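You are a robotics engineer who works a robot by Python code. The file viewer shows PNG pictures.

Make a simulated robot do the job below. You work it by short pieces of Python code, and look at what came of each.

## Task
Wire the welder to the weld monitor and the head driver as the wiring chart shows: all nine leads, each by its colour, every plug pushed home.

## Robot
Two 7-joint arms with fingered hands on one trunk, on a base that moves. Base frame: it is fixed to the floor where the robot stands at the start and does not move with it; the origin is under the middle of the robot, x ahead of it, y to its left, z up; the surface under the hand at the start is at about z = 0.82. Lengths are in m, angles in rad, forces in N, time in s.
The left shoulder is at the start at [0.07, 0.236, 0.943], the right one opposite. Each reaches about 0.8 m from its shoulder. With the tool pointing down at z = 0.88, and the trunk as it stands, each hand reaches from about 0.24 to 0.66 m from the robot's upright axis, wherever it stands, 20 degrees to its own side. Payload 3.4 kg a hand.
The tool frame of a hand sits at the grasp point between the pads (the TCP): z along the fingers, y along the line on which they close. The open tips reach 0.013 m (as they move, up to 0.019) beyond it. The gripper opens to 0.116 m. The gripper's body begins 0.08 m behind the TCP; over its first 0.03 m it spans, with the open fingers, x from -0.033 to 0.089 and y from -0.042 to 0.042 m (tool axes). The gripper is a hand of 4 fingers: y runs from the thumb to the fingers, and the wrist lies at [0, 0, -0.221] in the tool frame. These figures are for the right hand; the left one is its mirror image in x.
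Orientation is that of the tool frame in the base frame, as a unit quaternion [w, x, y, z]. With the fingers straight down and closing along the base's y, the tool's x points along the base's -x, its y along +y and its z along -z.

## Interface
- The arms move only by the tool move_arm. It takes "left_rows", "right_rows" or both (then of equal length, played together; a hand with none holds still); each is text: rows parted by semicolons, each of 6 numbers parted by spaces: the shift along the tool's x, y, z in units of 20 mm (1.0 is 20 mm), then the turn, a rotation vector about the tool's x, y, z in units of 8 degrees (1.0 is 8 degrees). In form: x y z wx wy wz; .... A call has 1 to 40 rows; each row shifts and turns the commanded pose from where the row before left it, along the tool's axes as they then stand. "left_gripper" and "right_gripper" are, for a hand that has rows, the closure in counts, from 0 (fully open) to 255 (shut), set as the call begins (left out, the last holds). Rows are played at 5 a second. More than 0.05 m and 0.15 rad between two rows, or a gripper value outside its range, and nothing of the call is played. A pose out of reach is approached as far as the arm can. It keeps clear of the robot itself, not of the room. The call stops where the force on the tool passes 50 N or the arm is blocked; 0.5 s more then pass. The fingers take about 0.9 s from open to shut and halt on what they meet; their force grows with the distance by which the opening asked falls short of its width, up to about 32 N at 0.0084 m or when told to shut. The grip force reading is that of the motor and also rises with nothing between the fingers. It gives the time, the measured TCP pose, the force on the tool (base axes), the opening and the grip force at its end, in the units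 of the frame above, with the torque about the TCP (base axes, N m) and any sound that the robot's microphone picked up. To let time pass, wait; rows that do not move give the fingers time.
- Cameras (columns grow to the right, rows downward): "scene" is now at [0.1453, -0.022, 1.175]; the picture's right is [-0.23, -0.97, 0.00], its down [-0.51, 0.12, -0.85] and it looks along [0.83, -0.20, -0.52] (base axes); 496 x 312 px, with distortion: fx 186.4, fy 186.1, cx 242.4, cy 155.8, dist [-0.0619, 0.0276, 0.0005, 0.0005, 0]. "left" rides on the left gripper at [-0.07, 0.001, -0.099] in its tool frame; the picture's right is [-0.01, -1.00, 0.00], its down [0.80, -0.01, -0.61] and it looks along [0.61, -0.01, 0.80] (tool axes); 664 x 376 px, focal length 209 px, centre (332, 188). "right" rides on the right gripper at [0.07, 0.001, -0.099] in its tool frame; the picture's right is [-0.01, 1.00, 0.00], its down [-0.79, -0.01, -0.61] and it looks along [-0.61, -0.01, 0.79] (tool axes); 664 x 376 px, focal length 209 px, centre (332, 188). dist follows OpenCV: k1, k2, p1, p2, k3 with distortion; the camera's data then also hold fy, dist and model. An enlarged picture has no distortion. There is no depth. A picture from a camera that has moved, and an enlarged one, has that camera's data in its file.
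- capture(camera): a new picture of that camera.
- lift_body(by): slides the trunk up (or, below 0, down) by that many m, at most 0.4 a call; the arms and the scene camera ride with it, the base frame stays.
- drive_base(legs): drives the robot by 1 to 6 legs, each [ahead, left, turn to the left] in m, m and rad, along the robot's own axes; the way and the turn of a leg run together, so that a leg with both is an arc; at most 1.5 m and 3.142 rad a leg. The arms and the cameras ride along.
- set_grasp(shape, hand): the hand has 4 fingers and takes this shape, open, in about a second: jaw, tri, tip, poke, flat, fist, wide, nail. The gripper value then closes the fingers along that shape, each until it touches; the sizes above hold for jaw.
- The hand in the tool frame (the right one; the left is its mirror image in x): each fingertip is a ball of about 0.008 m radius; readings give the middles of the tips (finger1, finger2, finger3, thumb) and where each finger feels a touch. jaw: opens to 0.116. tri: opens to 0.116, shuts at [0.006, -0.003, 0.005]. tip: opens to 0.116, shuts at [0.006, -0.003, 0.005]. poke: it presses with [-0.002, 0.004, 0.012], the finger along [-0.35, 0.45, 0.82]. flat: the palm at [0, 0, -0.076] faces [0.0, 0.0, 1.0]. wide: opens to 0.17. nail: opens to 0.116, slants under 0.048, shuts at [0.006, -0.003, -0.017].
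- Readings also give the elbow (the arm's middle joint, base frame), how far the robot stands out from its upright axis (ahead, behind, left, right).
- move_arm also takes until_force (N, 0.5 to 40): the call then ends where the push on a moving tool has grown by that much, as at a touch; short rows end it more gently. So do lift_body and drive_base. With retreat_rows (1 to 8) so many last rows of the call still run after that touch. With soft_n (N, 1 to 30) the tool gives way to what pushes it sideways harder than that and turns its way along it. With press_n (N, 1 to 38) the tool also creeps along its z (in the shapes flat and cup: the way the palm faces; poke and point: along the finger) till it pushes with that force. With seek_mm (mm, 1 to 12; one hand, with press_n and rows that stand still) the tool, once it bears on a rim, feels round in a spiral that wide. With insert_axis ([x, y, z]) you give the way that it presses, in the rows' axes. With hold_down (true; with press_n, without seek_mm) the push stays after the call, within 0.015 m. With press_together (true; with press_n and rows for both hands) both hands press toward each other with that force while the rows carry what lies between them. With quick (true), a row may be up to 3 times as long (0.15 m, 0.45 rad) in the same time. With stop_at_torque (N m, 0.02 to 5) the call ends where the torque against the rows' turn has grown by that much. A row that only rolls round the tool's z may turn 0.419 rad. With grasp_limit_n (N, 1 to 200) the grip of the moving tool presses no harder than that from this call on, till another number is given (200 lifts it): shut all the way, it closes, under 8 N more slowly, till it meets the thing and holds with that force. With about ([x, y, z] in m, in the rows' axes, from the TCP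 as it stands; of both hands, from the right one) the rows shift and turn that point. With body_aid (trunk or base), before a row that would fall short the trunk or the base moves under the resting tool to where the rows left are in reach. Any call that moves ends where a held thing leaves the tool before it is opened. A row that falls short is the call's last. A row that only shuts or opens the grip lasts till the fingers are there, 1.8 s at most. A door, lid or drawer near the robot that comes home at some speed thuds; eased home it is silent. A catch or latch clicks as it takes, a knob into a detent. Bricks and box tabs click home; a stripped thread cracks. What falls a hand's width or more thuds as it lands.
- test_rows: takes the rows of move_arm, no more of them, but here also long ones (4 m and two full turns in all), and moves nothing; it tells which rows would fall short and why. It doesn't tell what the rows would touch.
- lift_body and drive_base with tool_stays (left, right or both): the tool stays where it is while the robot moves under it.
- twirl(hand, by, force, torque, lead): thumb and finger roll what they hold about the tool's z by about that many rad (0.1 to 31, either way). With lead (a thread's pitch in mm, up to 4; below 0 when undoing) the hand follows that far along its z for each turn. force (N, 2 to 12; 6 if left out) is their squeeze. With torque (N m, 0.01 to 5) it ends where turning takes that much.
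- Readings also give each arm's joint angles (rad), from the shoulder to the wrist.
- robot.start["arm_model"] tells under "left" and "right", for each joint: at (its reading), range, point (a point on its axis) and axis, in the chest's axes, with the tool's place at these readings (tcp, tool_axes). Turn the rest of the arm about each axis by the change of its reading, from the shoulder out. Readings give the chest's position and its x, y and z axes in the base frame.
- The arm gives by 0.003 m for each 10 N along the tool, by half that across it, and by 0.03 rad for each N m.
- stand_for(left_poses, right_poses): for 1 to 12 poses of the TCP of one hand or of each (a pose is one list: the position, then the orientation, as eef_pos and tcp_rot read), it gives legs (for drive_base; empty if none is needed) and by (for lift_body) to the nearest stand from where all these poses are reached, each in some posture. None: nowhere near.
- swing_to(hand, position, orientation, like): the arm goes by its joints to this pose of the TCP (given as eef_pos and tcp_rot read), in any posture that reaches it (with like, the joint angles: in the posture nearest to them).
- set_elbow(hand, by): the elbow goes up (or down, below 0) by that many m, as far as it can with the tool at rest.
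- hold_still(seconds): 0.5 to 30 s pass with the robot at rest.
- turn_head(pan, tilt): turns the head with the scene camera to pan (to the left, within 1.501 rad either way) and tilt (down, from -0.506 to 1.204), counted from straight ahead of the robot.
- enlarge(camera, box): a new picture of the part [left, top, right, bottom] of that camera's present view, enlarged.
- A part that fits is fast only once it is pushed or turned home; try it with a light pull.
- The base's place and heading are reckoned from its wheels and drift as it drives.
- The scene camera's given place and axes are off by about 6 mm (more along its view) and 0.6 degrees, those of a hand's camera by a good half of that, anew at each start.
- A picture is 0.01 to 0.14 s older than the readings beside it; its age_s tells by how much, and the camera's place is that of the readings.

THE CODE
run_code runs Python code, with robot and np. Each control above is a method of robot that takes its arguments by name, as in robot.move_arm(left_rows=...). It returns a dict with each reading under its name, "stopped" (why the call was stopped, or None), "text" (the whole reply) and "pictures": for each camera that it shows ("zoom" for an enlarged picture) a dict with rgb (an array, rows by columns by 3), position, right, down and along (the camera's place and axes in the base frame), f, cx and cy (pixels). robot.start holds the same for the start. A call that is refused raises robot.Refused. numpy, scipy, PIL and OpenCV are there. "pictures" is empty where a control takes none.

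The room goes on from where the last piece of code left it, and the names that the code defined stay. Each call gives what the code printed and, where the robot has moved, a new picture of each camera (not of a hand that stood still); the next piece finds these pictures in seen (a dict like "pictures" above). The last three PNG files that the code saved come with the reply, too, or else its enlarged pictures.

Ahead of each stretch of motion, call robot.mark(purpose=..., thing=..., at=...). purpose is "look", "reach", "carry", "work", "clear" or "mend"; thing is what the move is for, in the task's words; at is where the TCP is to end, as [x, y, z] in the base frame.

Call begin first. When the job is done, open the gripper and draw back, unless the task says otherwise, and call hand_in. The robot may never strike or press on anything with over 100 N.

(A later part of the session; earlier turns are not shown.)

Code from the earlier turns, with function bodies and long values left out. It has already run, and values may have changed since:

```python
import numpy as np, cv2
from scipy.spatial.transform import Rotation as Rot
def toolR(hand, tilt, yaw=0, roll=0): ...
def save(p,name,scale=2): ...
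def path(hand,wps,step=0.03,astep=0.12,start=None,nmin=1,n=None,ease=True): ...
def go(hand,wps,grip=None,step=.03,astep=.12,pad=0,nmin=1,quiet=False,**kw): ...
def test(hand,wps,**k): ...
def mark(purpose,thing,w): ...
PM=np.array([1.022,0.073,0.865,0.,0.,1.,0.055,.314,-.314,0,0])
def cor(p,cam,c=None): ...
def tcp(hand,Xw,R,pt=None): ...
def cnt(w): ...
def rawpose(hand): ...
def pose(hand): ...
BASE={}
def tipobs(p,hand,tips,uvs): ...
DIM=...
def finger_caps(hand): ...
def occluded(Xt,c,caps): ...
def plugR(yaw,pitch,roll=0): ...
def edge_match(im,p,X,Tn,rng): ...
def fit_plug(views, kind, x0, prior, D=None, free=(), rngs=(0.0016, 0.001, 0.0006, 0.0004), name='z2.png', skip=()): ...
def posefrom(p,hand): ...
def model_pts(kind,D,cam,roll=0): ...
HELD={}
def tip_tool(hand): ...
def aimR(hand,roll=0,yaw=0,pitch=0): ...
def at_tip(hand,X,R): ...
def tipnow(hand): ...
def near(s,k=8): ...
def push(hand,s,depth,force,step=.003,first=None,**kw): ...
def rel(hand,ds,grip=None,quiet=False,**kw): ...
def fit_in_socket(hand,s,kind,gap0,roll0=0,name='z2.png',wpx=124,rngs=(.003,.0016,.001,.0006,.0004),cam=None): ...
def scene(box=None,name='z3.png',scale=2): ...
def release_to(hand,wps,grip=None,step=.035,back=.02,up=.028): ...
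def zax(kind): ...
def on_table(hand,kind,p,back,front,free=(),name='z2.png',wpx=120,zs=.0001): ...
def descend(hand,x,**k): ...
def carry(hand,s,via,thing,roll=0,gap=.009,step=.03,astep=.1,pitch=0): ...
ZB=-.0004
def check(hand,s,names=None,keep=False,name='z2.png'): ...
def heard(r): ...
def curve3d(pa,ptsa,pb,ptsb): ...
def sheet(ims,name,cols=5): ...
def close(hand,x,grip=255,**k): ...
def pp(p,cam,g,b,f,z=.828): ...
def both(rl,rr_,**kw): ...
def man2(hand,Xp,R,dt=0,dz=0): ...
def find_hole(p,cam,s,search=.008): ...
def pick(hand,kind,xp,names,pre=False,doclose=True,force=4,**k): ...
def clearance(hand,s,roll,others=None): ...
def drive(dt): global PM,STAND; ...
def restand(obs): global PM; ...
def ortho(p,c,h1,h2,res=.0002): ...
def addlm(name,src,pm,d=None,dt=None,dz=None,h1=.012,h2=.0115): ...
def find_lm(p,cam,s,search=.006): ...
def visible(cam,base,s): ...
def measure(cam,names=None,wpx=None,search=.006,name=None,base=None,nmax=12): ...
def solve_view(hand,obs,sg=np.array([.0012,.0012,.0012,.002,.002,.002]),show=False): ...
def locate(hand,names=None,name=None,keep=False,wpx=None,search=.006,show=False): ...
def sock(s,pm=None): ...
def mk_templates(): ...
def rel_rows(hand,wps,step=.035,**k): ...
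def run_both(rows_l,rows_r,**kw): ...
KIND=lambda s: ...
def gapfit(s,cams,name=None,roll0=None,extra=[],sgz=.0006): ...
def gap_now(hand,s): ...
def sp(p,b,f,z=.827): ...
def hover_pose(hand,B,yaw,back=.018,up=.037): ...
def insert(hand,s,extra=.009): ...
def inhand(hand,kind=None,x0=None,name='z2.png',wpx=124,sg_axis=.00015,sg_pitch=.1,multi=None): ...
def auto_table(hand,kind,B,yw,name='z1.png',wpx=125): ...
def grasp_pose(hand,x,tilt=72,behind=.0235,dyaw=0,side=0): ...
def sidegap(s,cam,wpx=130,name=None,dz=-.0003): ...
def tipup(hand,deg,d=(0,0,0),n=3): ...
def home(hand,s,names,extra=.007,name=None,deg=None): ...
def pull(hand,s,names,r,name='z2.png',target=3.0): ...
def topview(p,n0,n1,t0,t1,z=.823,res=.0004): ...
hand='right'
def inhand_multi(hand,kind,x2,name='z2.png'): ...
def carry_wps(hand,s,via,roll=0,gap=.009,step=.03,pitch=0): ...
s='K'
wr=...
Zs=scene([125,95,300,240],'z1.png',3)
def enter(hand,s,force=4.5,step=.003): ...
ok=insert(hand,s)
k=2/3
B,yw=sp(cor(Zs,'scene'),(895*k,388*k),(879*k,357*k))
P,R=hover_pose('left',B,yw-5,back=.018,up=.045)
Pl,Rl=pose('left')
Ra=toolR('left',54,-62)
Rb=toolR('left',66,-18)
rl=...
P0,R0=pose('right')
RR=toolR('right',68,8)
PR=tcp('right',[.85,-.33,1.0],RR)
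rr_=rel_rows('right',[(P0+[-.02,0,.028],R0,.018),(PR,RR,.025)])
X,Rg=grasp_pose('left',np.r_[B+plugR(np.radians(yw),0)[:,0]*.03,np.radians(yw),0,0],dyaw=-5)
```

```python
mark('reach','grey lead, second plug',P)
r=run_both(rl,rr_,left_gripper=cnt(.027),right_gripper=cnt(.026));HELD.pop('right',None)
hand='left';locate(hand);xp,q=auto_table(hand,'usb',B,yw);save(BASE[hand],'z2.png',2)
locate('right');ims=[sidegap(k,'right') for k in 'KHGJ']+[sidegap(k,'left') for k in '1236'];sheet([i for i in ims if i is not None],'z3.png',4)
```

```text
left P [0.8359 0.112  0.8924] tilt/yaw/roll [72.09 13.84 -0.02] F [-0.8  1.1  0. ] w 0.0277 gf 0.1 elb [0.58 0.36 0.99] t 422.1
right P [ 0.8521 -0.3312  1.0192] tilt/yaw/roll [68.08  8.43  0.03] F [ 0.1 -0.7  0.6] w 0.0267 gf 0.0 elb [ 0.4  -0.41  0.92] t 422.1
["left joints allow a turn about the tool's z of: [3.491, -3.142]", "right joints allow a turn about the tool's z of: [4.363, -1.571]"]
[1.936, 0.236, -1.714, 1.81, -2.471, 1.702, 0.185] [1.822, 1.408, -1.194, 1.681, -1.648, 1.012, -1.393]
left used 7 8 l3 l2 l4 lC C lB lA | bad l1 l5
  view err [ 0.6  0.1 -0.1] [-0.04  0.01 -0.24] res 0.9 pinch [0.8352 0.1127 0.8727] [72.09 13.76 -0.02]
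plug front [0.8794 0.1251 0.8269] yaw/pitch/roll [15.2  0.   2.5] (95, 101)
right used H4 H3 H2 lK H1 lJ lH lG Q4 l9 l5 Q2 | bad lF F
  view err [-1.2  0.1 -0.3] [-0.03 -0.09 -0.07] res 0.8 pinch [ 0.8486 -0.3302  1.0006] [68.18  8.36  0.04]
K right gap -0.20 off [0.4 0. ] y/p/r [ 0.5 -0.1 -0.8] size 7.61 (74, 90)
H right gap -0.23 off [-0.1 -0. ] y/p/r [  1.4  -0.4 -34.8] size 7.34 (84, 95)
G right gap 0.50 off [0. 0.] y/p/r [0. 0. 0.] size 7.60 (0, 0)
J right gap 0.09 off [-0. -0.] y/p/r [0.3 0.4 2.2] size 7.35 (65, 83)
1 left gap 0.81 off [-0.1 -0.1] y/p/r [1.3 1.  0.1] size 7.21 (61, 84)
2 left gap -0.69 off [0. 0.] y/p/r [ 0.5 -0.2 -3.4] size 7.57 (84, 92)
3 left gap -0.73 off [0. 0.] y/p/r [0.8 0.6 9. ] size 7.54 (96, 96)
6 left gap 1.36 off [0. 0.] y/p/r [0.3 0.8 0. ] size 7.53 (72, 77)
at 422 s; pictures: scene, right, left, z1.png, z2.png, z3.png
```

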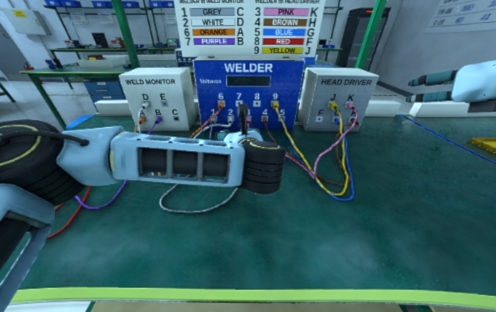

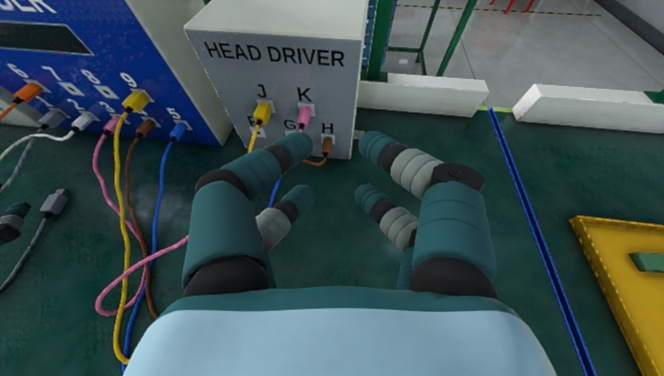

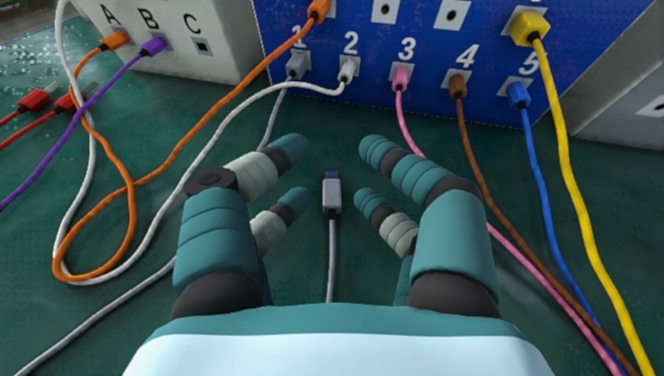

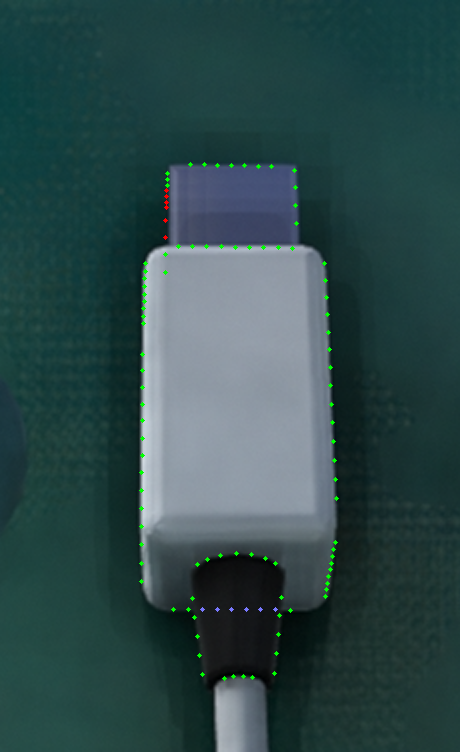

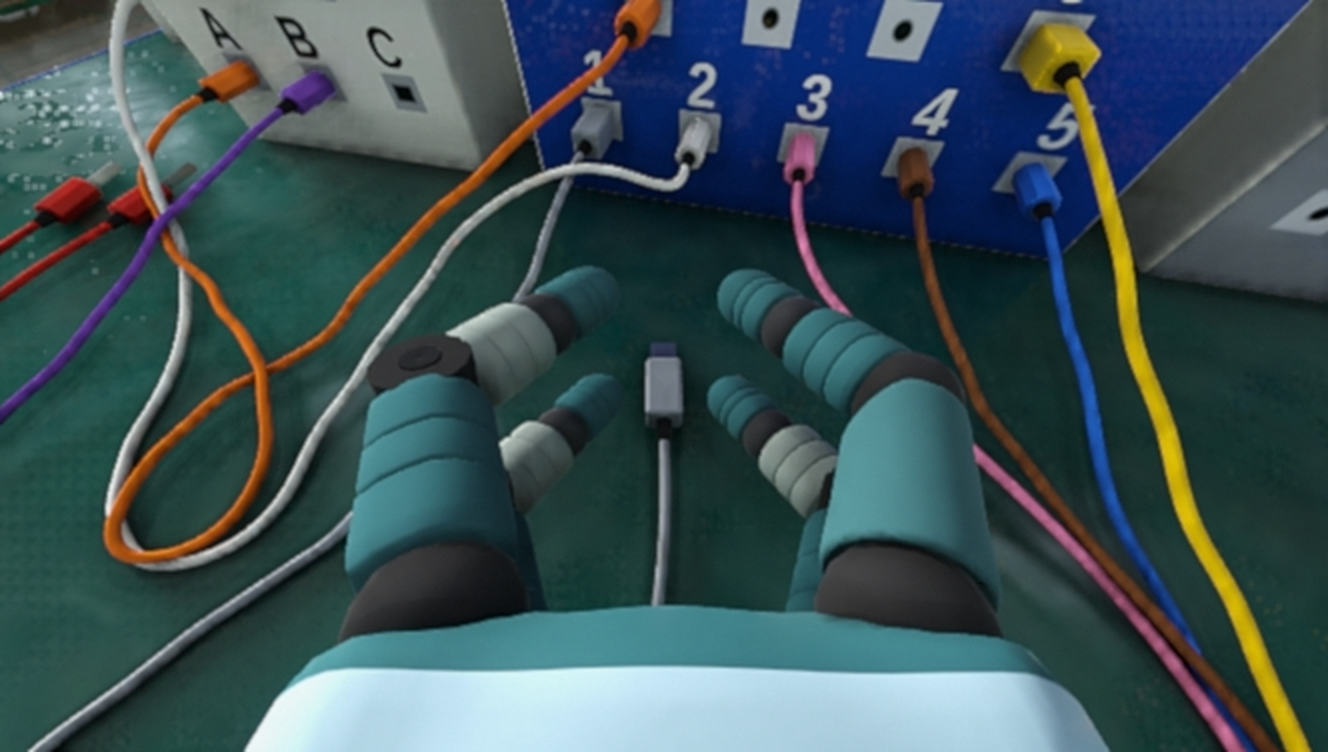

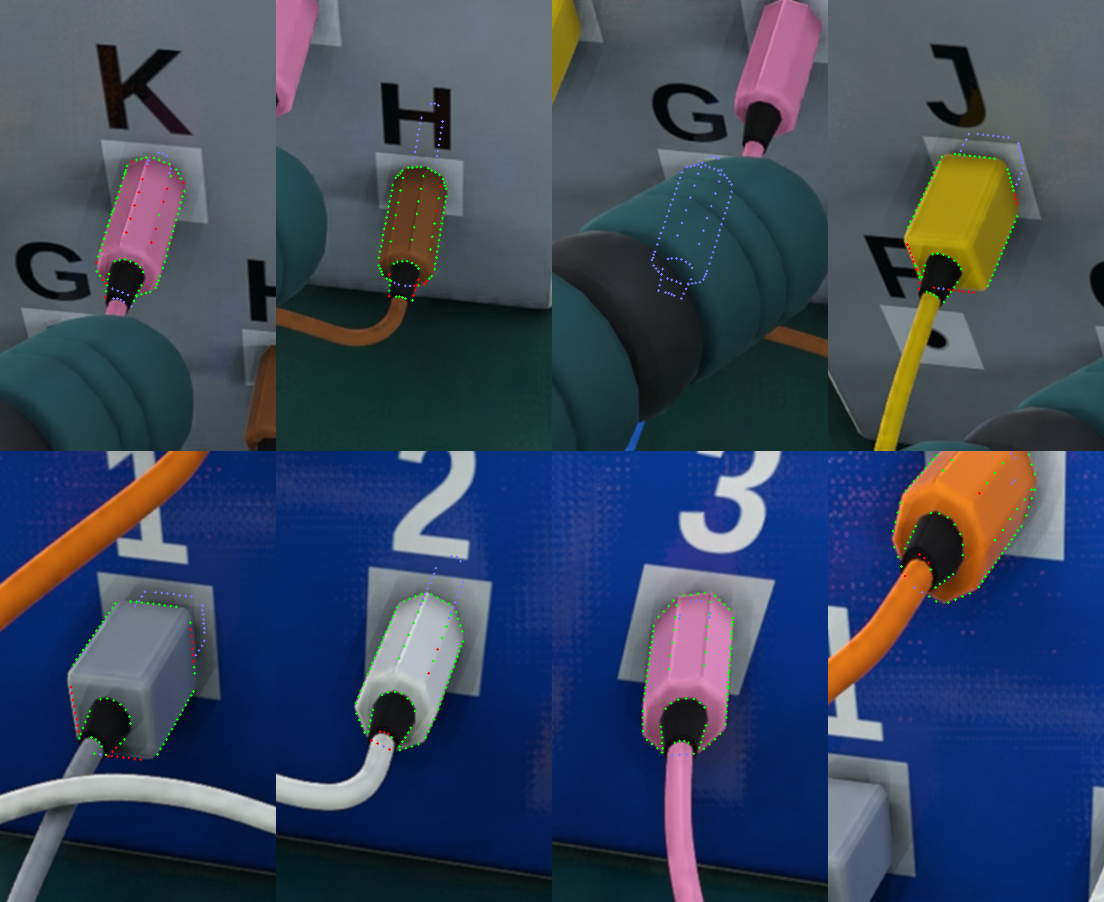

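```python
kk=dict(dyaw=-2,behind=.0238)
X,Rg=grasp_pose(hand,xp,**kk);rr=test(hand,[(tcp(hand,X,Rg),Rg,.008)])
if 'every row' in rr['text']:
    mark('reach','grey lead, second plug',tcp(hand,X,Rg));xp[5]=0
    x2=pick(hand,'usb',xp,None,**kk);save(BASE[hand],'z3.png',2)
```

```text
8 rows: every row is in reach
left fingertips at the last pose, as now bent (base frame): [[0.864, -0.132, 0.864], [0.851, -0.131, 0.828], [0.847, -0.175, 0.828], [0.86, -0.176, 0.864]]
left P [0.8582 0.1184 0.8471] tilt/yaw/roll [71.99 13.33  0.06] F [ 0.1  0.8 -0.3] w 0.0277 gf 0.0 elb [0.59 0.37 0.97] t 425.0
["left joints allow a turn about the tool's z of: [3.665, -2.967]"]
left used  | bad 
  view err [0. 0. 0.] [0. 0. 0.] res 0.0 pinch [0.8564 0.1186 0.8269] [72.05 13.27 -0.  ]
pinch error [-0.1 -0.2 -0.7] [1.861, 0.241, -1.796, 1.777, -2.56, 1.627, 0.232]
plug moved [-0.4 -0.8 -0.2] -0.4 (93, 94)
left P [0.8568 0.1182 0.8468] tilt/yaw/roll [71.99 13.33  0.06] F [-0.4 -1.  -0.1] w 0.0046 gf 31.9 elb [0.59 0.37 0.97] t 427.6
['left_touch: [-, [0.0192, 0.007, 0.0045], [0.0191, -0.0086, 0.0032], -]'] [[-0.0183, 0.0047, 0.0031], [0.0195, 0.0108, 0.0041], [0.0187, -0.0138, 0.0038], [-0.0188, -0.0041, 0.0023]]
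left used  | bad 
  view err [0. 0. 0.] [0. 0. 0.] res 0.0 pinch [0.8545 0.1183 0.8276] [72.06 13.39 -0.03]
held: yaw/pitch/roll [14.2 -0.  -0.2] pinch behind front 24.2 tip [0.8899 0.1262 0.8267] in tool [ 8.6 -0.5 39.8] size 7.98 (42, 42)
at 428 s; pictures: scene, left, z1.png, z2.png, z3.png
```

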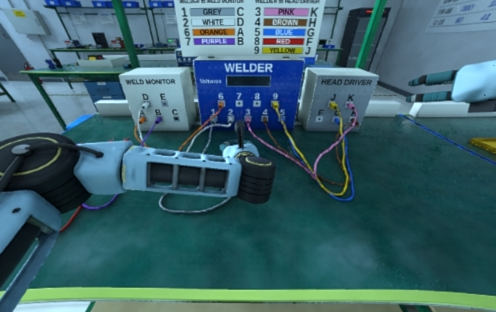

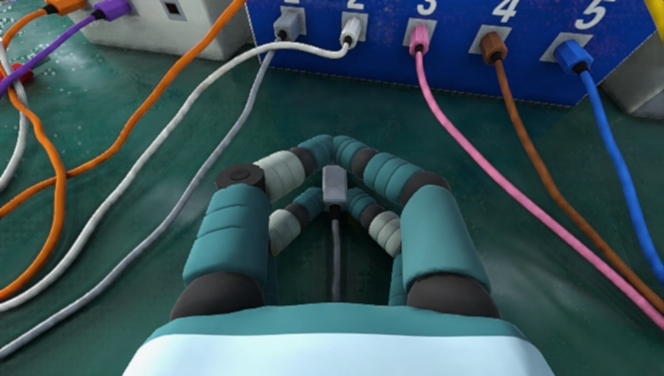

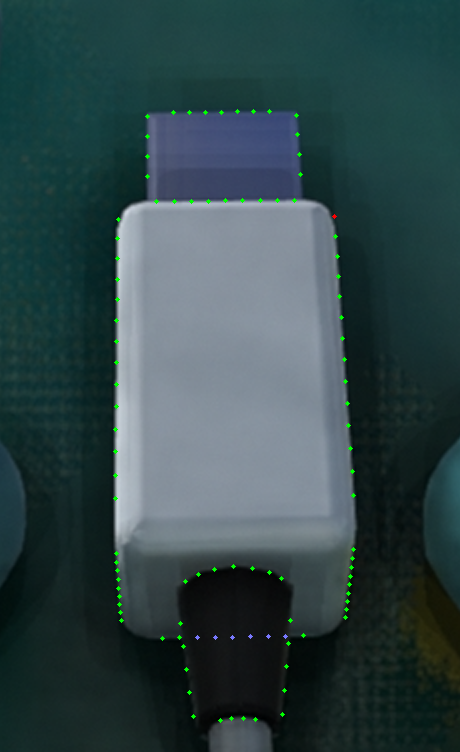

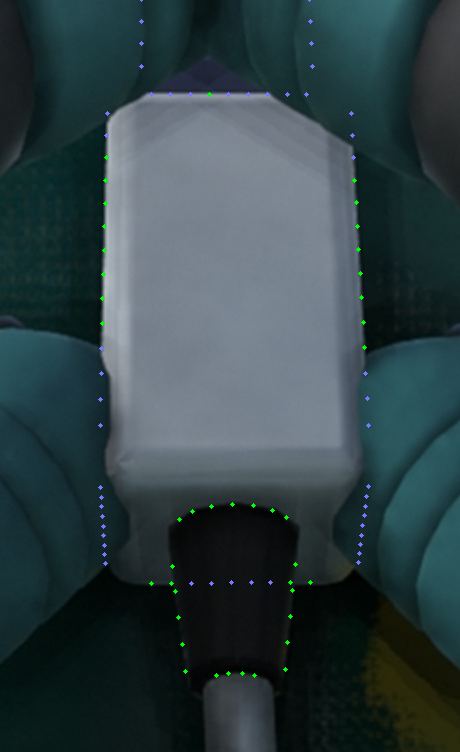

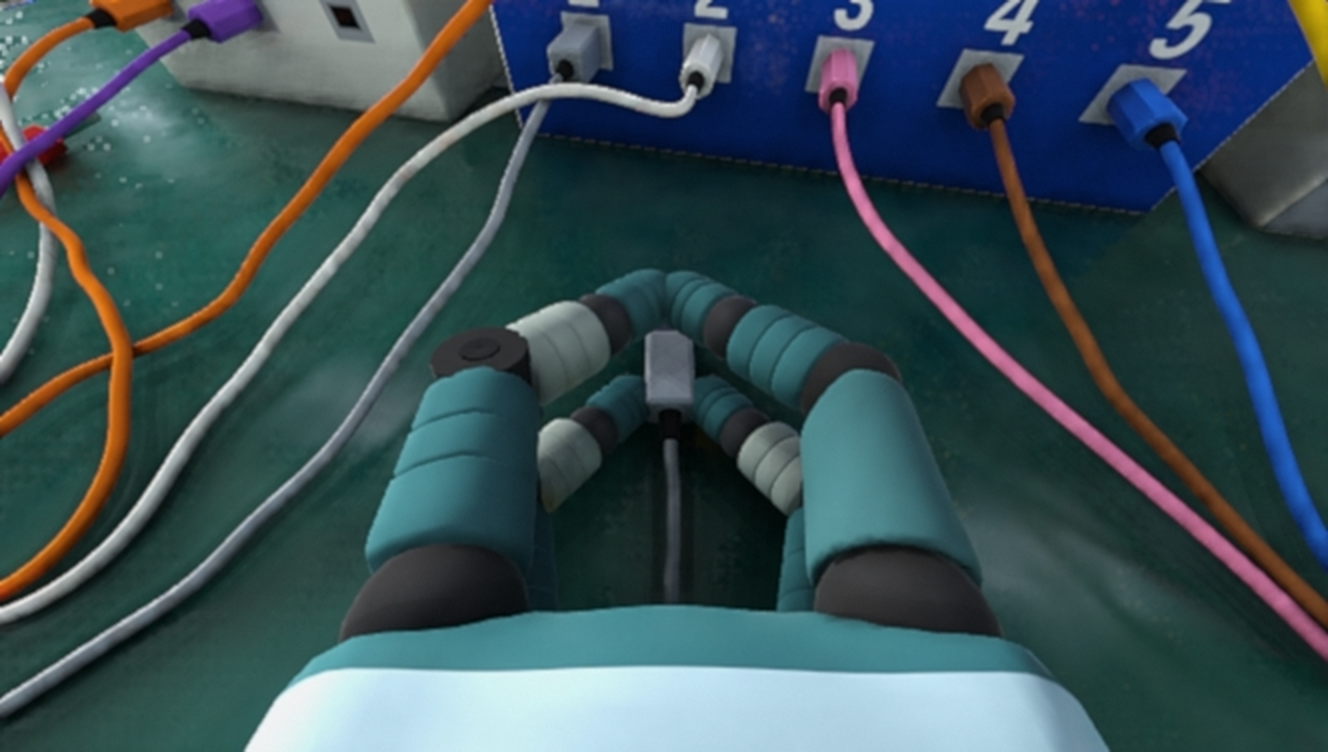

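```python
s='C';print(clearance(hand,s,0));t0=tipnow(hand);S=sock(s)
r=carry(hand,s,[t0+[0,.003,.025],[.89,.19,.915],[.915,.30,.925],[.972,.333,.888],S+[-.024,0,.002]],'grey lead to socket C')
check(hand,s,keep=True);save(BASE[hand],'z3.png',2)
```

```text
{'B': np.float64(11.8)}
15 rows: every row is in reach
left fingertips at the last pose, as now bent (base frame): [[1.043, 0.016, 0.907], [1.034, 0.025, 0.871], [1.026, 0.001, 0.871], [1.039, 0.008, 0.908]]
left P [0.9776 0.3336 0.8907] tilt/yaw/roll [72.05 -0.41  0.38] F [ 0.2  0.2 -0.9] w 0.0046 gf 32.0 elb [0.52 0.52 0.95] t 431.1
['left_touch: [-, [0.0195, 0.0076, 0.0042], [0.0198, -0.0089, 0.0043], -]', "left joints allow a turn about the tool's z of: [3.142, -4.189]"]
[1.838, 0.867, -1.737, 1.621, -2.485, 0.787, -0.38]
left used lE E lD lB l1 | bad lA l2
  view err [-0.1 -0.5 -1. ] [-0.12  0.03 -0.11] res 1.2 pinch [0.9765 0.3343 0.8712] [72.08 -0.61  0.35]
held: yaw/pitch/roll [-0.2  0.4  0.3] pinch behind front 24.4 tip [1.0129 0.3332 0.8706] in tool [ 8.4 -0.7 39.8] size 7.98 (40, 41)
tip - socket [-6.4 -0.9  0.6]
at 431 s; pictures: scene, left, z2.png, z3.png
```

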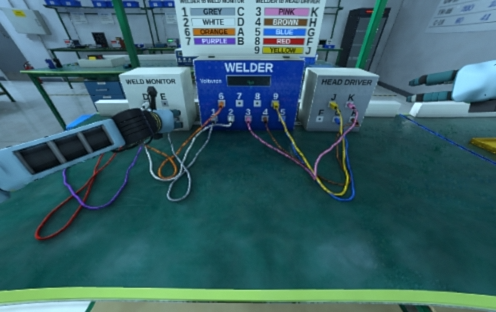

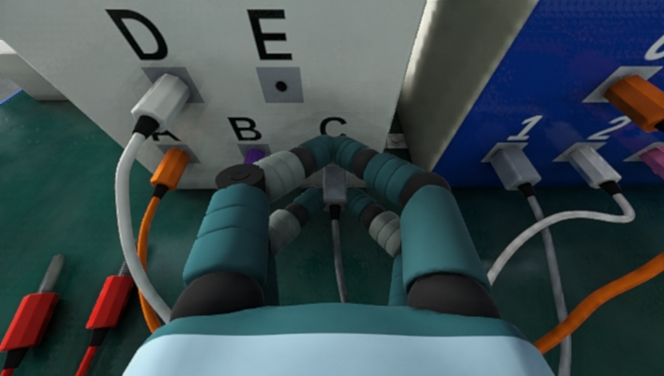

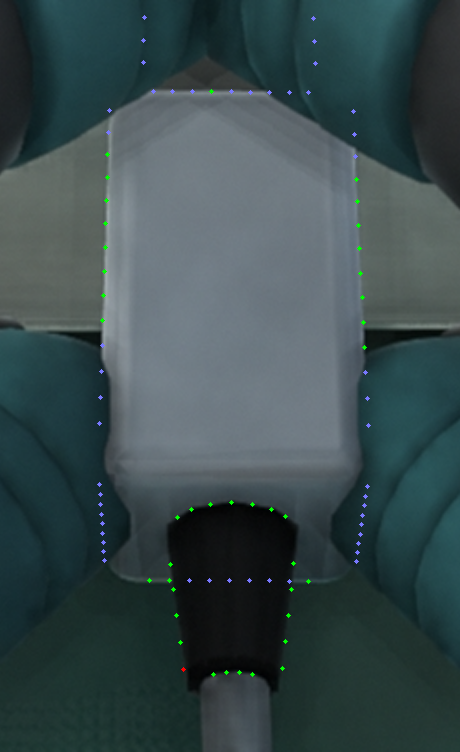

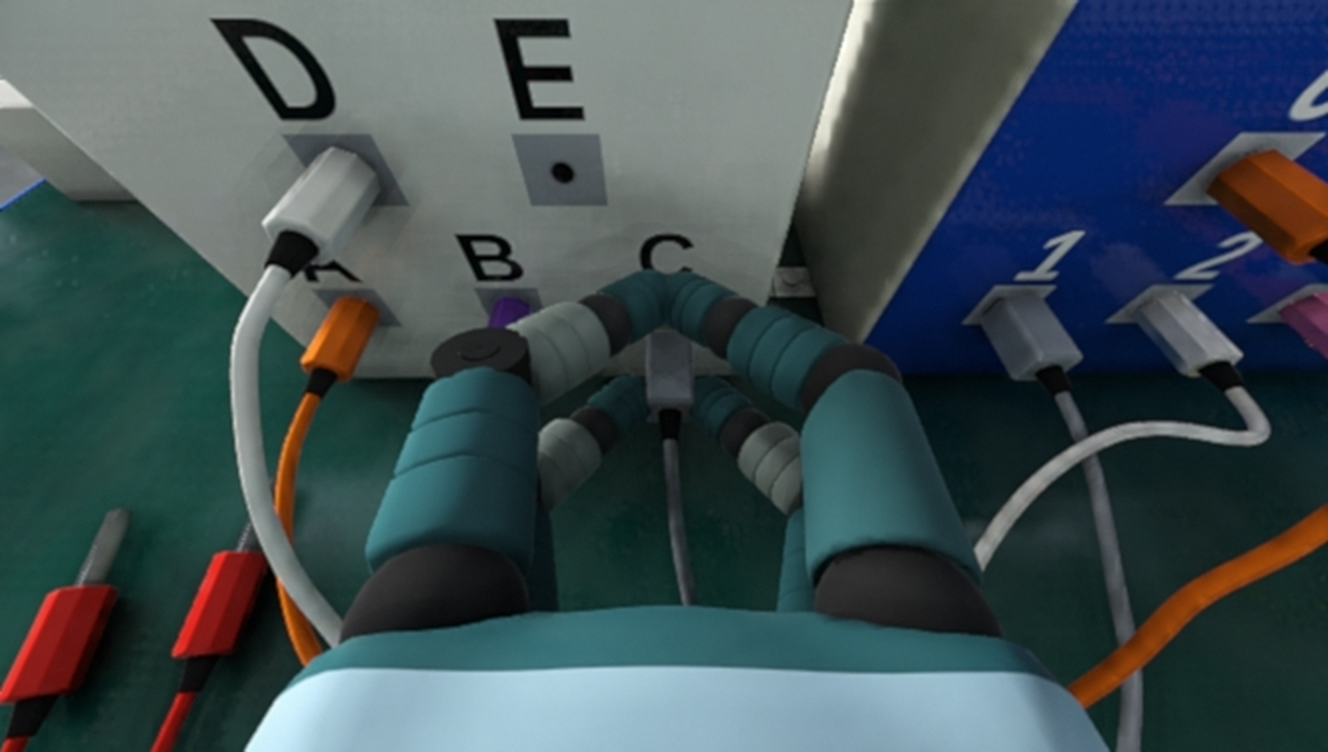

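```python
ok=insert(hand,s);print(ok);Zs=scene([20,115,180,250],'z3.png',3)
```

```text
left P [0.9894 0.3346 0.8873] tilt/yaw/roll [72.14 -0.65  0.27] F [3.7 0.7 0.5] w 0.0046 gf 31.9 elb [0.53 0.51 0.95] t 433.1
STOPPED stopped in row 7 (left hand): the force on the tool changed by as much as was asked; the commanded pose now lies on the row's line, as far along as the tool got
['left_touch: [-, [0.0192, 0.0071, 0.0039], [0.0197, -0.0099, 0.0037], -]', "left joints allow a turn about the tool's z of: [3.142, -4.189]", "stopped in row 7 (left hand): the force on the tool changed by as much as was asked; the commanded pose now lies on the row's line, as far along as the tool got"]
depth by reading 5.4 of 12.0
left used lE E lD lB l1 l2 | bad lA
  view err [0.9 0.6 0.8] [-0.08 -0.02 -0.08] res 0.7 pinch [0.9887 0.3348 0.8687] [72.11 -0.54  0.26]
held: yaw/pitch/roll [0.5 2.2 0. ] pinch behind front 24.6 tip [1.0253 0.3342 0.8692] in tool [ 7.2 -0.2 39.7] size 8.00 (39, 40)
tip - socket [ 6.   0.1 -0.8]
left P [0.9961 0.3342 0.8899] tilt/yaw/roll [71.56 -0.58  0.27] F [-17.9   0.5   0. ] w 0.0048 gf 32.0 elb [0.53 0.5  0.95] t 434.9
tip clearance 6.9, tilt up 0.0 ['heard: snap'] mean F [-15.9   0.2   0.4] torque [0.05 0.35 0.01]
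left used lE E lD l1 | bad lA
  view err [ 0.2  0.2 -0. ] [-0.02  0.04 -0.12] res 1.0 pinch [0.996  0.3349 0.87  ] [71.58 -0.57  0.31]
held: yaw/pitch/roll [0.6 0.7 0.3] pinch behind front 23.3 tip [1.0313 0.3341 0.8695] in tool [ 8.2 -0.4 38.7] size 7.99 (40, 44)
tip - socket [12.   0.1 -0.5]
gap under load -0.17
pull F [1.1 0.1 2. ] []
left used lE E lD l1 | bad lA
  view err [ 0.9 -0.2 -0.2] [-0.02  0.01 -0.02] res 0.7 pinch [0.9949 0.3349 0.8695] [72.09 -0.58  0.32]
held: yaw/pitch/roll [0.4 1.4 0. ] pinch behind front 24.4 tip [1.0313 0.3341 0.8695] in tool [ 7.8 -0.5 39.7] size 7.99 (40, 41)
depth after pull [12.  -0.  -0.5] gap 0.67
True
at 436 s; pictures: scene, left, z1.png, z2.png, z3.png
```

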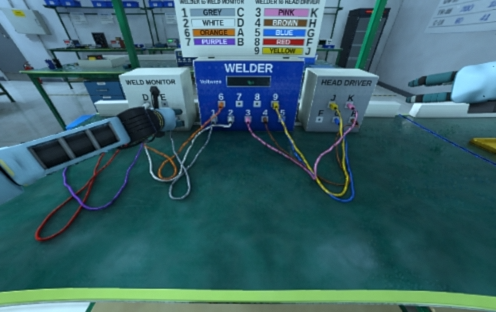

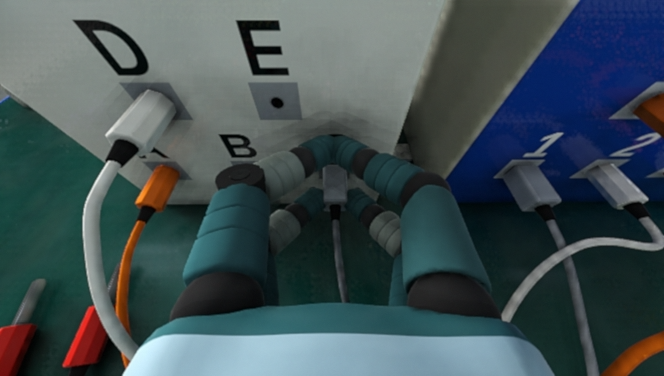

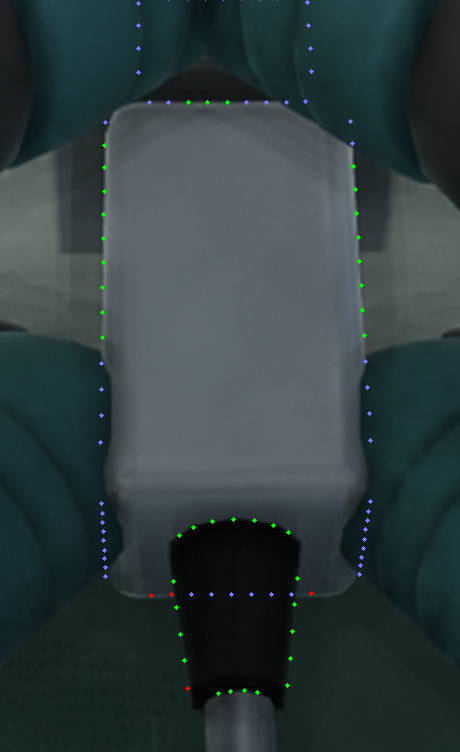

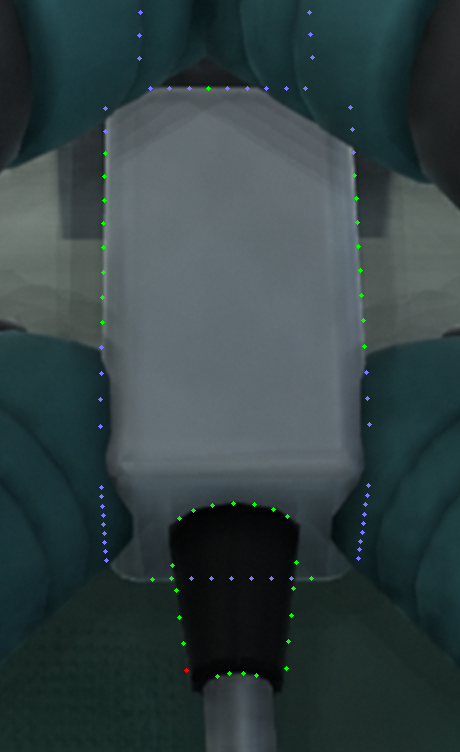

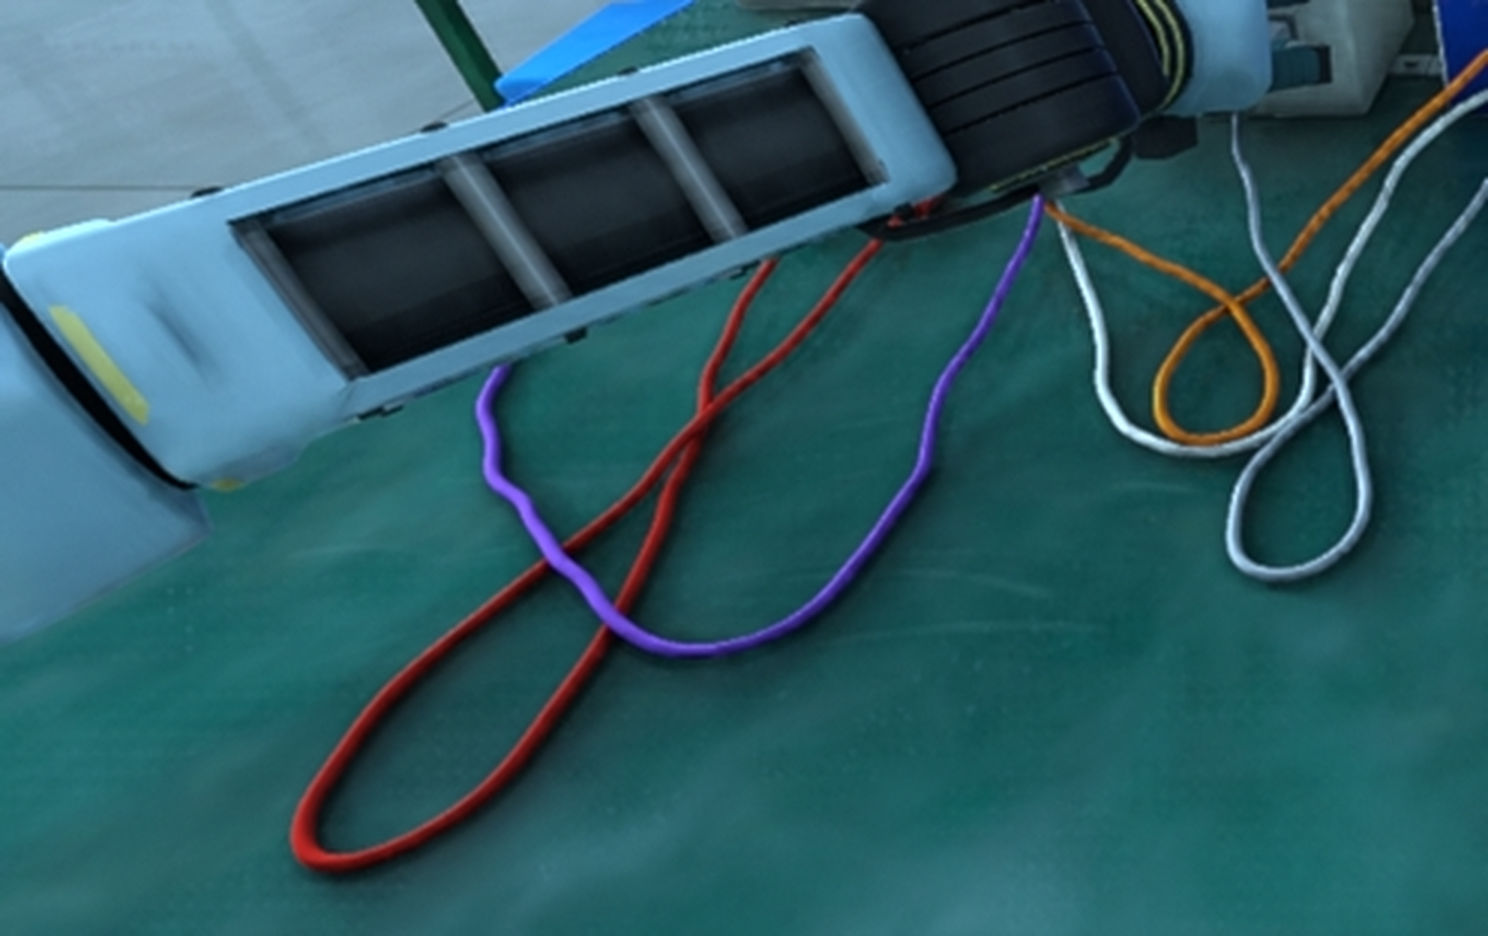

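```python
for dt in (0,.05,.08,.11):
    print('--- dt',dt)
    for nm,X,yw in (('purple',[.883,.625,.828],15),('purple',[.883,.625,.828],6),('redL',[.903,.531,.828],14),('redL',[.903,.531,.828],6),('redR',[.914,.484,.828],5)):
        print(nm,yw,man2('left',np.array(X),toolR('left',72,yw),dt=dt))
    for k in '78': print(k,man2('left',sock(k)-[.021,0,0],toolR('left',74,0),dt=dt))
for dt in (-.12,-.16,-.2,-.25):
    print('F',dt,man2('left',sock('F')-[.021,0,0],toolR('left',74,0,-30),dt=dt))
```

```text
--- dt 0
purple 15 -20:z0.84/m0.44 -10:z0.87/m0.45 0:z0.91/m0.43 10:z0.94/m-0.15 20:z0.97/m-0.42 30:z1.01/m-0.56 40:z1.03/m-0.49 50:z1.06/m-0.30
purple 6 -20:z0.84/m0.79 -10:z0.88/m0.83 0:z0.91/m0.64 10:z0.94/m-0.28 20:z0.97/m-0.50 30:z1.00/m-0.53 40:z1.03/m-0.30 50:z1.05/m-0.30
redL 14 -20:z0.84/m0.22 -10:z0.87/m0.24 0:z0.91/m0.24 10:z0.94/m0.23 20:z0.98/m-0.06 30:z1.01/m-0.28 40:z1.04/m-0.42 50:z1.07/m-0.54
redL 6 -20:z0.84/m0.43 -10:z0.87/m0.43 0:z0.91/m0.40 10:z0.94/m0.18 20:z0.98/m-0.17 30:z1.01/m-0.37 40:z1.04/m-0.50 50:z1.06/m-0.30
redR 5 -20:z0.84/m0.32 -10:z0.87/m0.33 0:z0.91/m0.31 10:z0.94/m0.28 20:z0.98/m0.01 30:z1.01/m-0.21 40:z1.04/m-0.37 50:z1.07/m-0.49
7 -20:z0.91/m0.03 -10:z0.93/m0.14 0:z0.95/m0.25 10:z0.97/m0.36 20:z0.99/m0.46 30:z1.01/m0.51 40:z1.03/m0.46 50:z1.05/m0.31
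8 -20:z0.92/m-0.02 -10:z0.93/m0.11 0:z0.95/m0.23 10:z0.97/m0.33 20:z0.98/m0.32 30:z1.00/m0.30 40:z1.01/m0.27 50:z1.02/m0.22
--- dt 0.05
purple 15 -20:z0.84/m0.30 -10:z0.87/m0.31 0:z0.91/m0.30 10:z0.94/m-0.03 20:z0.98/m-0.33 30:z1.01/m-0.49 40:z1.04/m-0.56 50:z1.07/m-0.47
purple 6 -20:z0.84/m0.58 -10:z0.87/m0.58 0:z0.91/m0.55 10:z0.94/m-0.23 20:z0.98/m-0.46 30:z1.01/m-0.57 40:z1.04/m-0.30 50:z1.06/m-0.30
redL 14 -20:z0.83/m0.13 -10:z0.87/m0.16 0:z0.91/m0.18 10:z0.95/m0.19 20:z0.98/m0.08 30:z1.02/m-0.15 40:z1.05/m-0.31 50:z1.07/m-0.43
redL 6 -20:z0.84/m0.29 -10:z0.87/m0.29 0:z0.91/m0.28 10:z0.95/m0.25 20:z0.98/m-0.04 30:z1.02/m-0.25 40:z1.05/m-0.40 50:z1.07/m-0.51
redR 5 -20:z0.83/m0.21 -10:z0.87/m0.22 0:z0.91/m0.23 10:z0.95/m0.21 20:z0.98/m0.15 30:z1.02/m-0.08 40:z1.05/m-0.25 50:z1.07/m-0.38
7 -20:z0.92/m-0.01 -10:z0.93/m0.11 0:z0.95/m0.23 10:z0.97/m0.35 20:z0.99/m0.36 30:z1.00/m0.34 40:z1.02/m0.30 50:z1.03/m0.26
8 -20:z0.94/m-0.04 -10:z0.94/m0.05 0:z0.95/m0.06 10:z0.96/m0.06 20:z0.97/m0.05 30:z0.97/m0.04 40:z0.98/m0.02 50:z0.99/m-0.00
--- dt 0.08
purple 15 -20:z0.83/m0.23 -10:z0.87/m0.24 0:z0.91/m0.24 10:z0.95/m0.08 20:z0.98/m-0.25 30:z1.02/m-0.42 40:z1.05/m-0.54 50:z1.07/m-0.52
purple 6 -20:z0.84/m-1.55 -10:z0.87/m-1.30 0:z0.91/m-0.18 10:z0.94/m0.36 20:z0.98/m0.24 30:z1.01/m0.03 40:z1.04/m-0.24 50:z1.07/m-0.30
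redL 14 -20:z0.83/m0.08 -10:z0.87/m0.12 0:z0.91/m0.15 10:z0.95/m0.17 20:z0.98/m0.17 30:z1.02/m-0.06 40:z1.05/m-0.23 50:z1.08/m-0.36
redL 6 -20:z0.83/m0.22 -10:z0.87/m0.23 0:z0.91/m0.23 10:z0.95/m0.21 20:z0.98/m0.06 30:z1.02/m-0.17 40:z1.05/m-0.33 50:z1.08/m-0.45
redR 5 -20:z0.83/m0.15 -10:z0.87/m0.18 0:z0.91/m0.19 10:z0.95/m0.19 20:z0.98/m0.18 30:z1.02/m-0.00 40:z1.05/m-0.18 50:z1.07/m-0.31
7 -20:z0.92/m-0.03 -10:z0.94/m0.10 0:z0.95/m0.23 10:z0.97/m0.24 20:z0.98/m0.23 30:z0.99/m0.21 40:z1.00/m0.18 50:z1.01/m0.15
8 
--- dt 0.11
purple 15 -20:z0.83/m0.17 -10:z0.87/m0.19 0:z0.91/m0.20 10:z0.95/m0.19 20:z0.98/m-0.14 30:z1.02/m-0.34 40:z1.05/m-0.47 50:z1.08/m-0.57
purple 6 -20:z0.83/m0.38 -10:z0.87/m0.37 0:z0.91/m0.35 10:z0.95/m-0.00 20:z0.98/m-0.31 30:z1.02/m-0.46 40:z1.05/m-0.57 50:z1.07/m-0.30
redL 14 -20:z0.83/m0.04 -10:z0.87/m0.09 0:z0.91/m0.13 10:z0.95/m0.16 20:z0.98/m0.19 30:z1.02/m0.02 40:z1.05/m-0.15 50:z1.08/m-0.28
redL 6 -20:z0.83/m0.16 -10:z0.87/m0.18 0:z0.91/m0.19 10:z0.95/m0.19 20:z0.98/m0.15 30:z1.02/m-0.08 40:z1.05/m-0.24 50:z1.08/m-0.37
redR 5 -20:z0.83/m0.10 -10:z0.87/m0.13 0:z0.91/m0.16 10:z0.95/m0.18 20:z0.98/m0.18 30:z1.02/m0.08 40:z1.05/m-0.10 50:z1.08/m-0.24
7 -20:z0.94/m-0.04 -10:z0.94/m0.05 0:z0.95/m0.06 10:z0.96/m0.06 20:z0.97/m0.06 30:z0.97/m0.04 40:z0.98/m0.02 50:z0.99/m-0.00
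8 
F -0.12 -20:z0.91/m-0.11 -10:z0.91/m0.00 0:z0.92/m0.01 10:z0.93/m0.01 20:z0.93/m0.00 30:z0.94/m-0.01 40:z0.95/m-0.03 50:z0.95/m-0.06
F -0.16 -20:z0.89/m-0.10 -10:z0.90/m0.01 0:z0.92/m0.12 10:z0.94/m0.23 20:z0.95/m0.23 30:z0.96/m0.21 40:z0.98/m0.18 50:z0.99/m0.13
F -0.2 -20:z0.88/m-0.08 -10:z0.90/m0.02 0:z0.92/m0.12 10:z0.94/m0.21 20:z0.96/m0.30 30:z0.98/m0.37 40:z0.99/m0.33 50:z1.01/m0.27
F -0.25 -20:z0.87/m-0.04 -10:z0.90/m0.04 0:z0.92/m0.12 10:z0.94/m0.20 20:z0.97/m0.27 30:z0.99/m0.34 40:z1.01/m0.40 50:z1.03/m0.26
at 436 s; pictures: none, as the robot has not moved
```

```python
B=np.array([.877,.623]);yw=15
P,R=hover_pose(hand,B,9,back=.018,up=.045);R1=toolR(hand,72,3)
wps=[(tcp(hand,[.905,.35,.932],R1),R1),(tcp(hand,[.868,.46,.94],R),R),(P+[0,-.04,.025],R),(P,R,.02)]
rr=test(hand,wps+[(tcp(hand,[.883,.625,.828],R),R,.01)])
if 'every row' in rr['text']:
    mark('reach','purple lead, second plug',P)
    r=release_to(hand,wps);locate(hand);save(BASE[hand],'z2.png',2)
    xp,q=auto_table(hand,'jack',B,yw)
    ims=[sidegap(k,'left') for k in 'ABCD'];sheet([i for i in ims if i is not None],'z3.png',4)
```

```text
21 rows: every row is in reach
left fingertips at the last pose, as now bent (base frame): [[1.042, 0.324, 0.864], [1.032, 0.332, 0.828], [1.028, 0.307, 0.828], [1.039, 0.316, 0.865]]
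left P [0.8583 0.6205 0.8902] tilt/yaw/roll [71.72  8.74 -0.03] F [-0.5 -0.3  0.3] w 0.0269 gf 0.0 elb [0.35 0.6  0.9 ] t 439.8
["left joints allow a turn about the tool's z of: [1.92, -4.014]"]
[1.869, 1.588, -1.686, 1.726, -2.053, 0.569, -1.045]
left used lA lB | bad 
  view err [0.2 1.1 0.1] [-0.   -0.01  0.03] res 0.3 pinch [0.8574 0.6209 0.8716] [71.87  8.8  -0.07]
plug front [0.9037 0.6315 0.8271] yaw/pitch/roll [15.9  0.  -0. ] (106, 111)
A left gap -0.45 off [-0.   0.1] y/p/r [0.2 0.5 2.8] size 7.53 (87, 95)
B left gap -0.41 off [-0.  0.] y/p/r [  0.4   0.6 -13.4] size 7.42 (90, 93)
C left gap -0.66 off [-0.  0.] y/p/r [1.3 0.7 4.5] size 7.25 (26, 39)
D left gap 0.05 off [-0.   0.2] y/p/r [ 0.2  0.1 -0.8] size 7.50 (88, 93)
at 440 s; pictures: scene, left, z2.png, z1.png, z3.png
```

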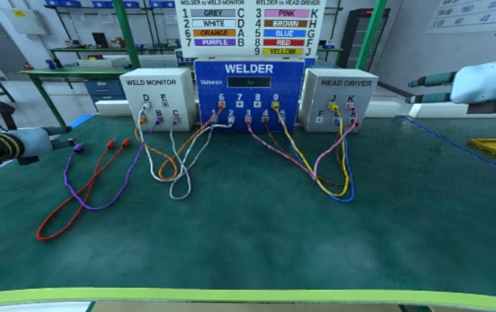

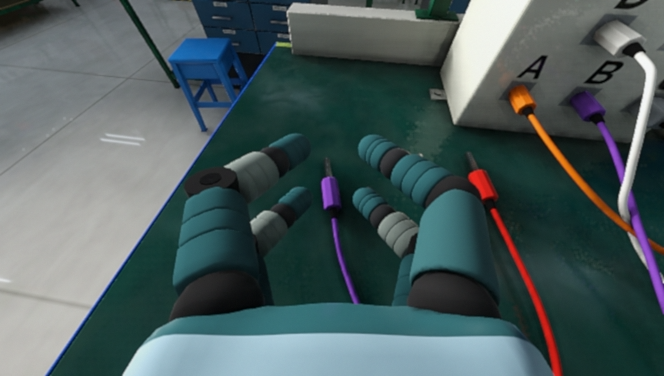

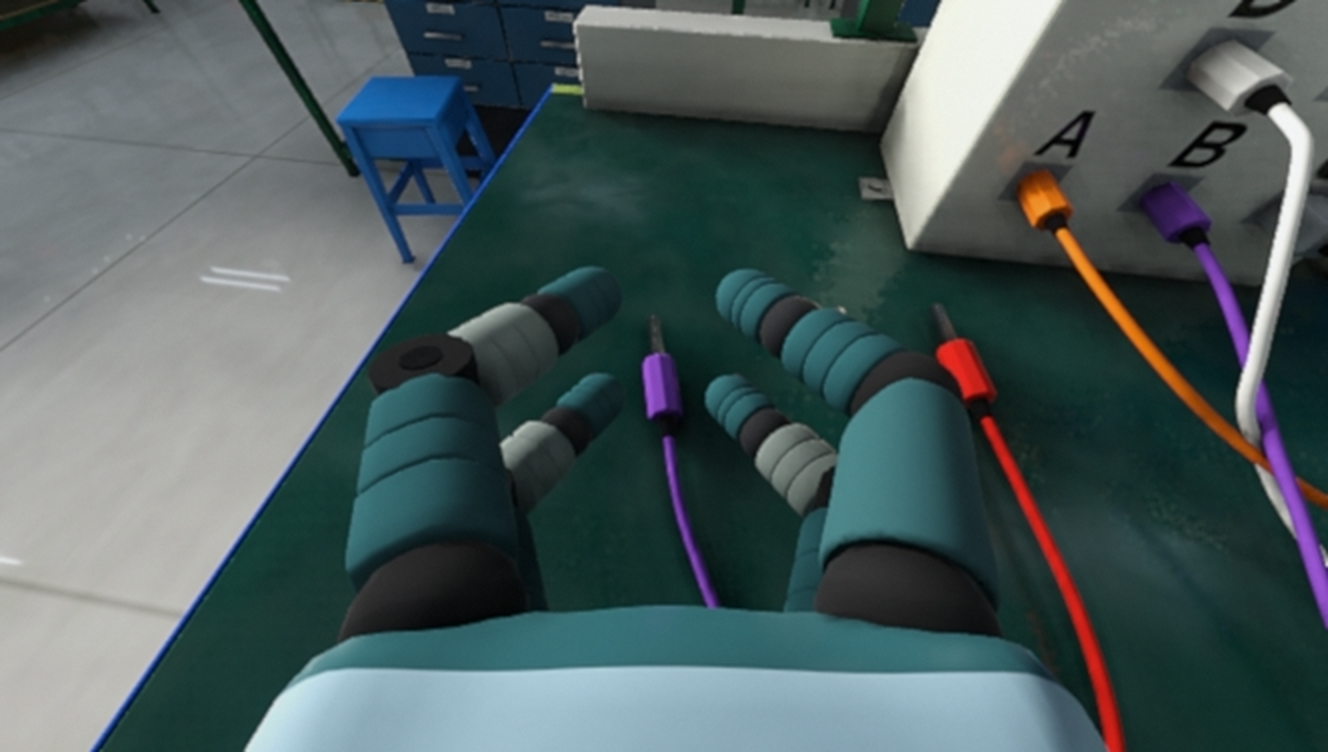

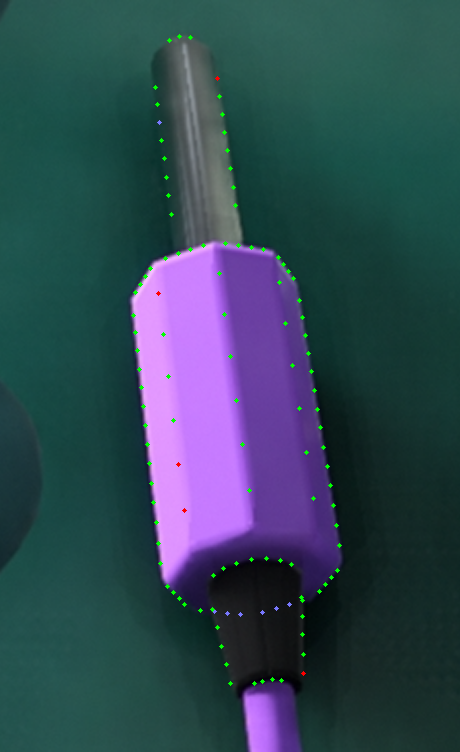

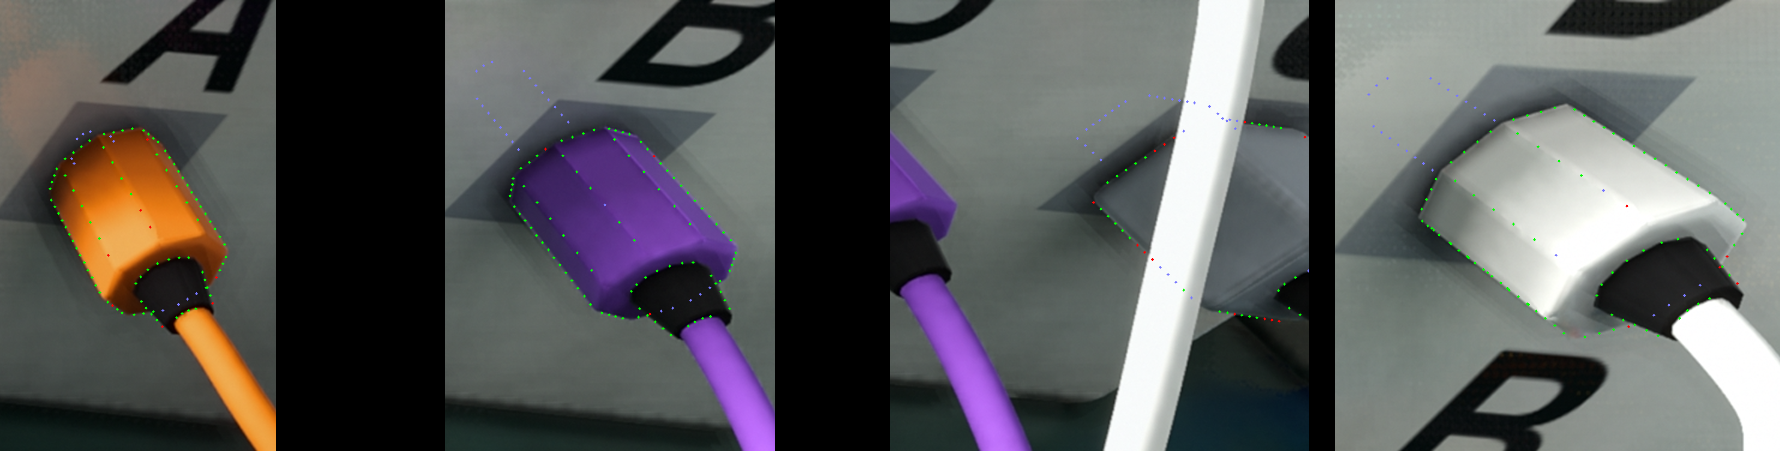

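```python
kk=dict(dyaw=-2,behind=.0240)
X,Rg=grasp_pose(hand,xp,**kk);rr=test(hand,[(tcp(hand,X,Rg),Rg,.008)])
if 'every row' in rr['text']:
    mark('reach','purple lead, second plug',tcp(hand,X,Rg))
    x2=pick(hand,'jack',xp,None,**kk);save(BASE[hand],'z3.png',2)
```

```text
8 rows: every row is in reach
left fingertips at the last pose, as now bent (base frame): [[1.043, 0.341, 0.865], [1.032, 0.341, 0.828], [1.029, 0.299, 0.828], [1.04, 0.299, 0.865]]
left P [0.8816 0.6242 0.8477] tilt/yaw/roll [71.84 13.95 -0.25] F [-0.2  0.   0.1] w 0.0269 gf 0.1 elb [0.37 0.6  0.91] t 442.6
["left joints allow a turn about the tool's z of: [2.269, -3.665]"]
left used  | bad 
  view err [0. 0. 0.] [0. 0. 0.] res 0.0 pinch [0.8794 0.6241 0.8283] [71.86 13.93 -0.32]
pinch error [-1.3 -0.8  0.7] [1.772, 1.504, -1.731, 1.684, -2.391, 0.534, -0.67]
plug moved [-1.6 -0.7 -0.3] -0.1 (99, 106)
left P [0.8806 0.6245 0.8463] tilt/yaw/roll [71.84 13.95 -0.25] F [ 0.7 -0.8 -0.6] w 0.0045 gf 31.4 elb [0.37 0.6  0.91] t 445.4
['left_touch: [-, [0.0187, 0.0084, 0.0042], [0.019, -0.0074, 0.0041], -]'] [[-0.0195, 0.004, 0.004], [0.0187, 0.0123, 0.0038], [0.0189, -0.0116, 0.0035], [-0.0192, -0.005, 0.0028]]
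left used  | bad 
  view err [0. 0. 0.] [0. 0. 0.] res 0.0 pinch [0.8803 0.624  0.8273] [71.87 14.1  -0.24]
held: yaw/pitch/roll [15.6  0.2 -3.9] pinch behind front 22.6 tip [0.9307 0.6385 0.827 ] in tool [ 3.   1.7 55. ] size 7.63 (65, 67)
at 445 s; pictures: scene, left, z1.png, z2.png, z3.png
```

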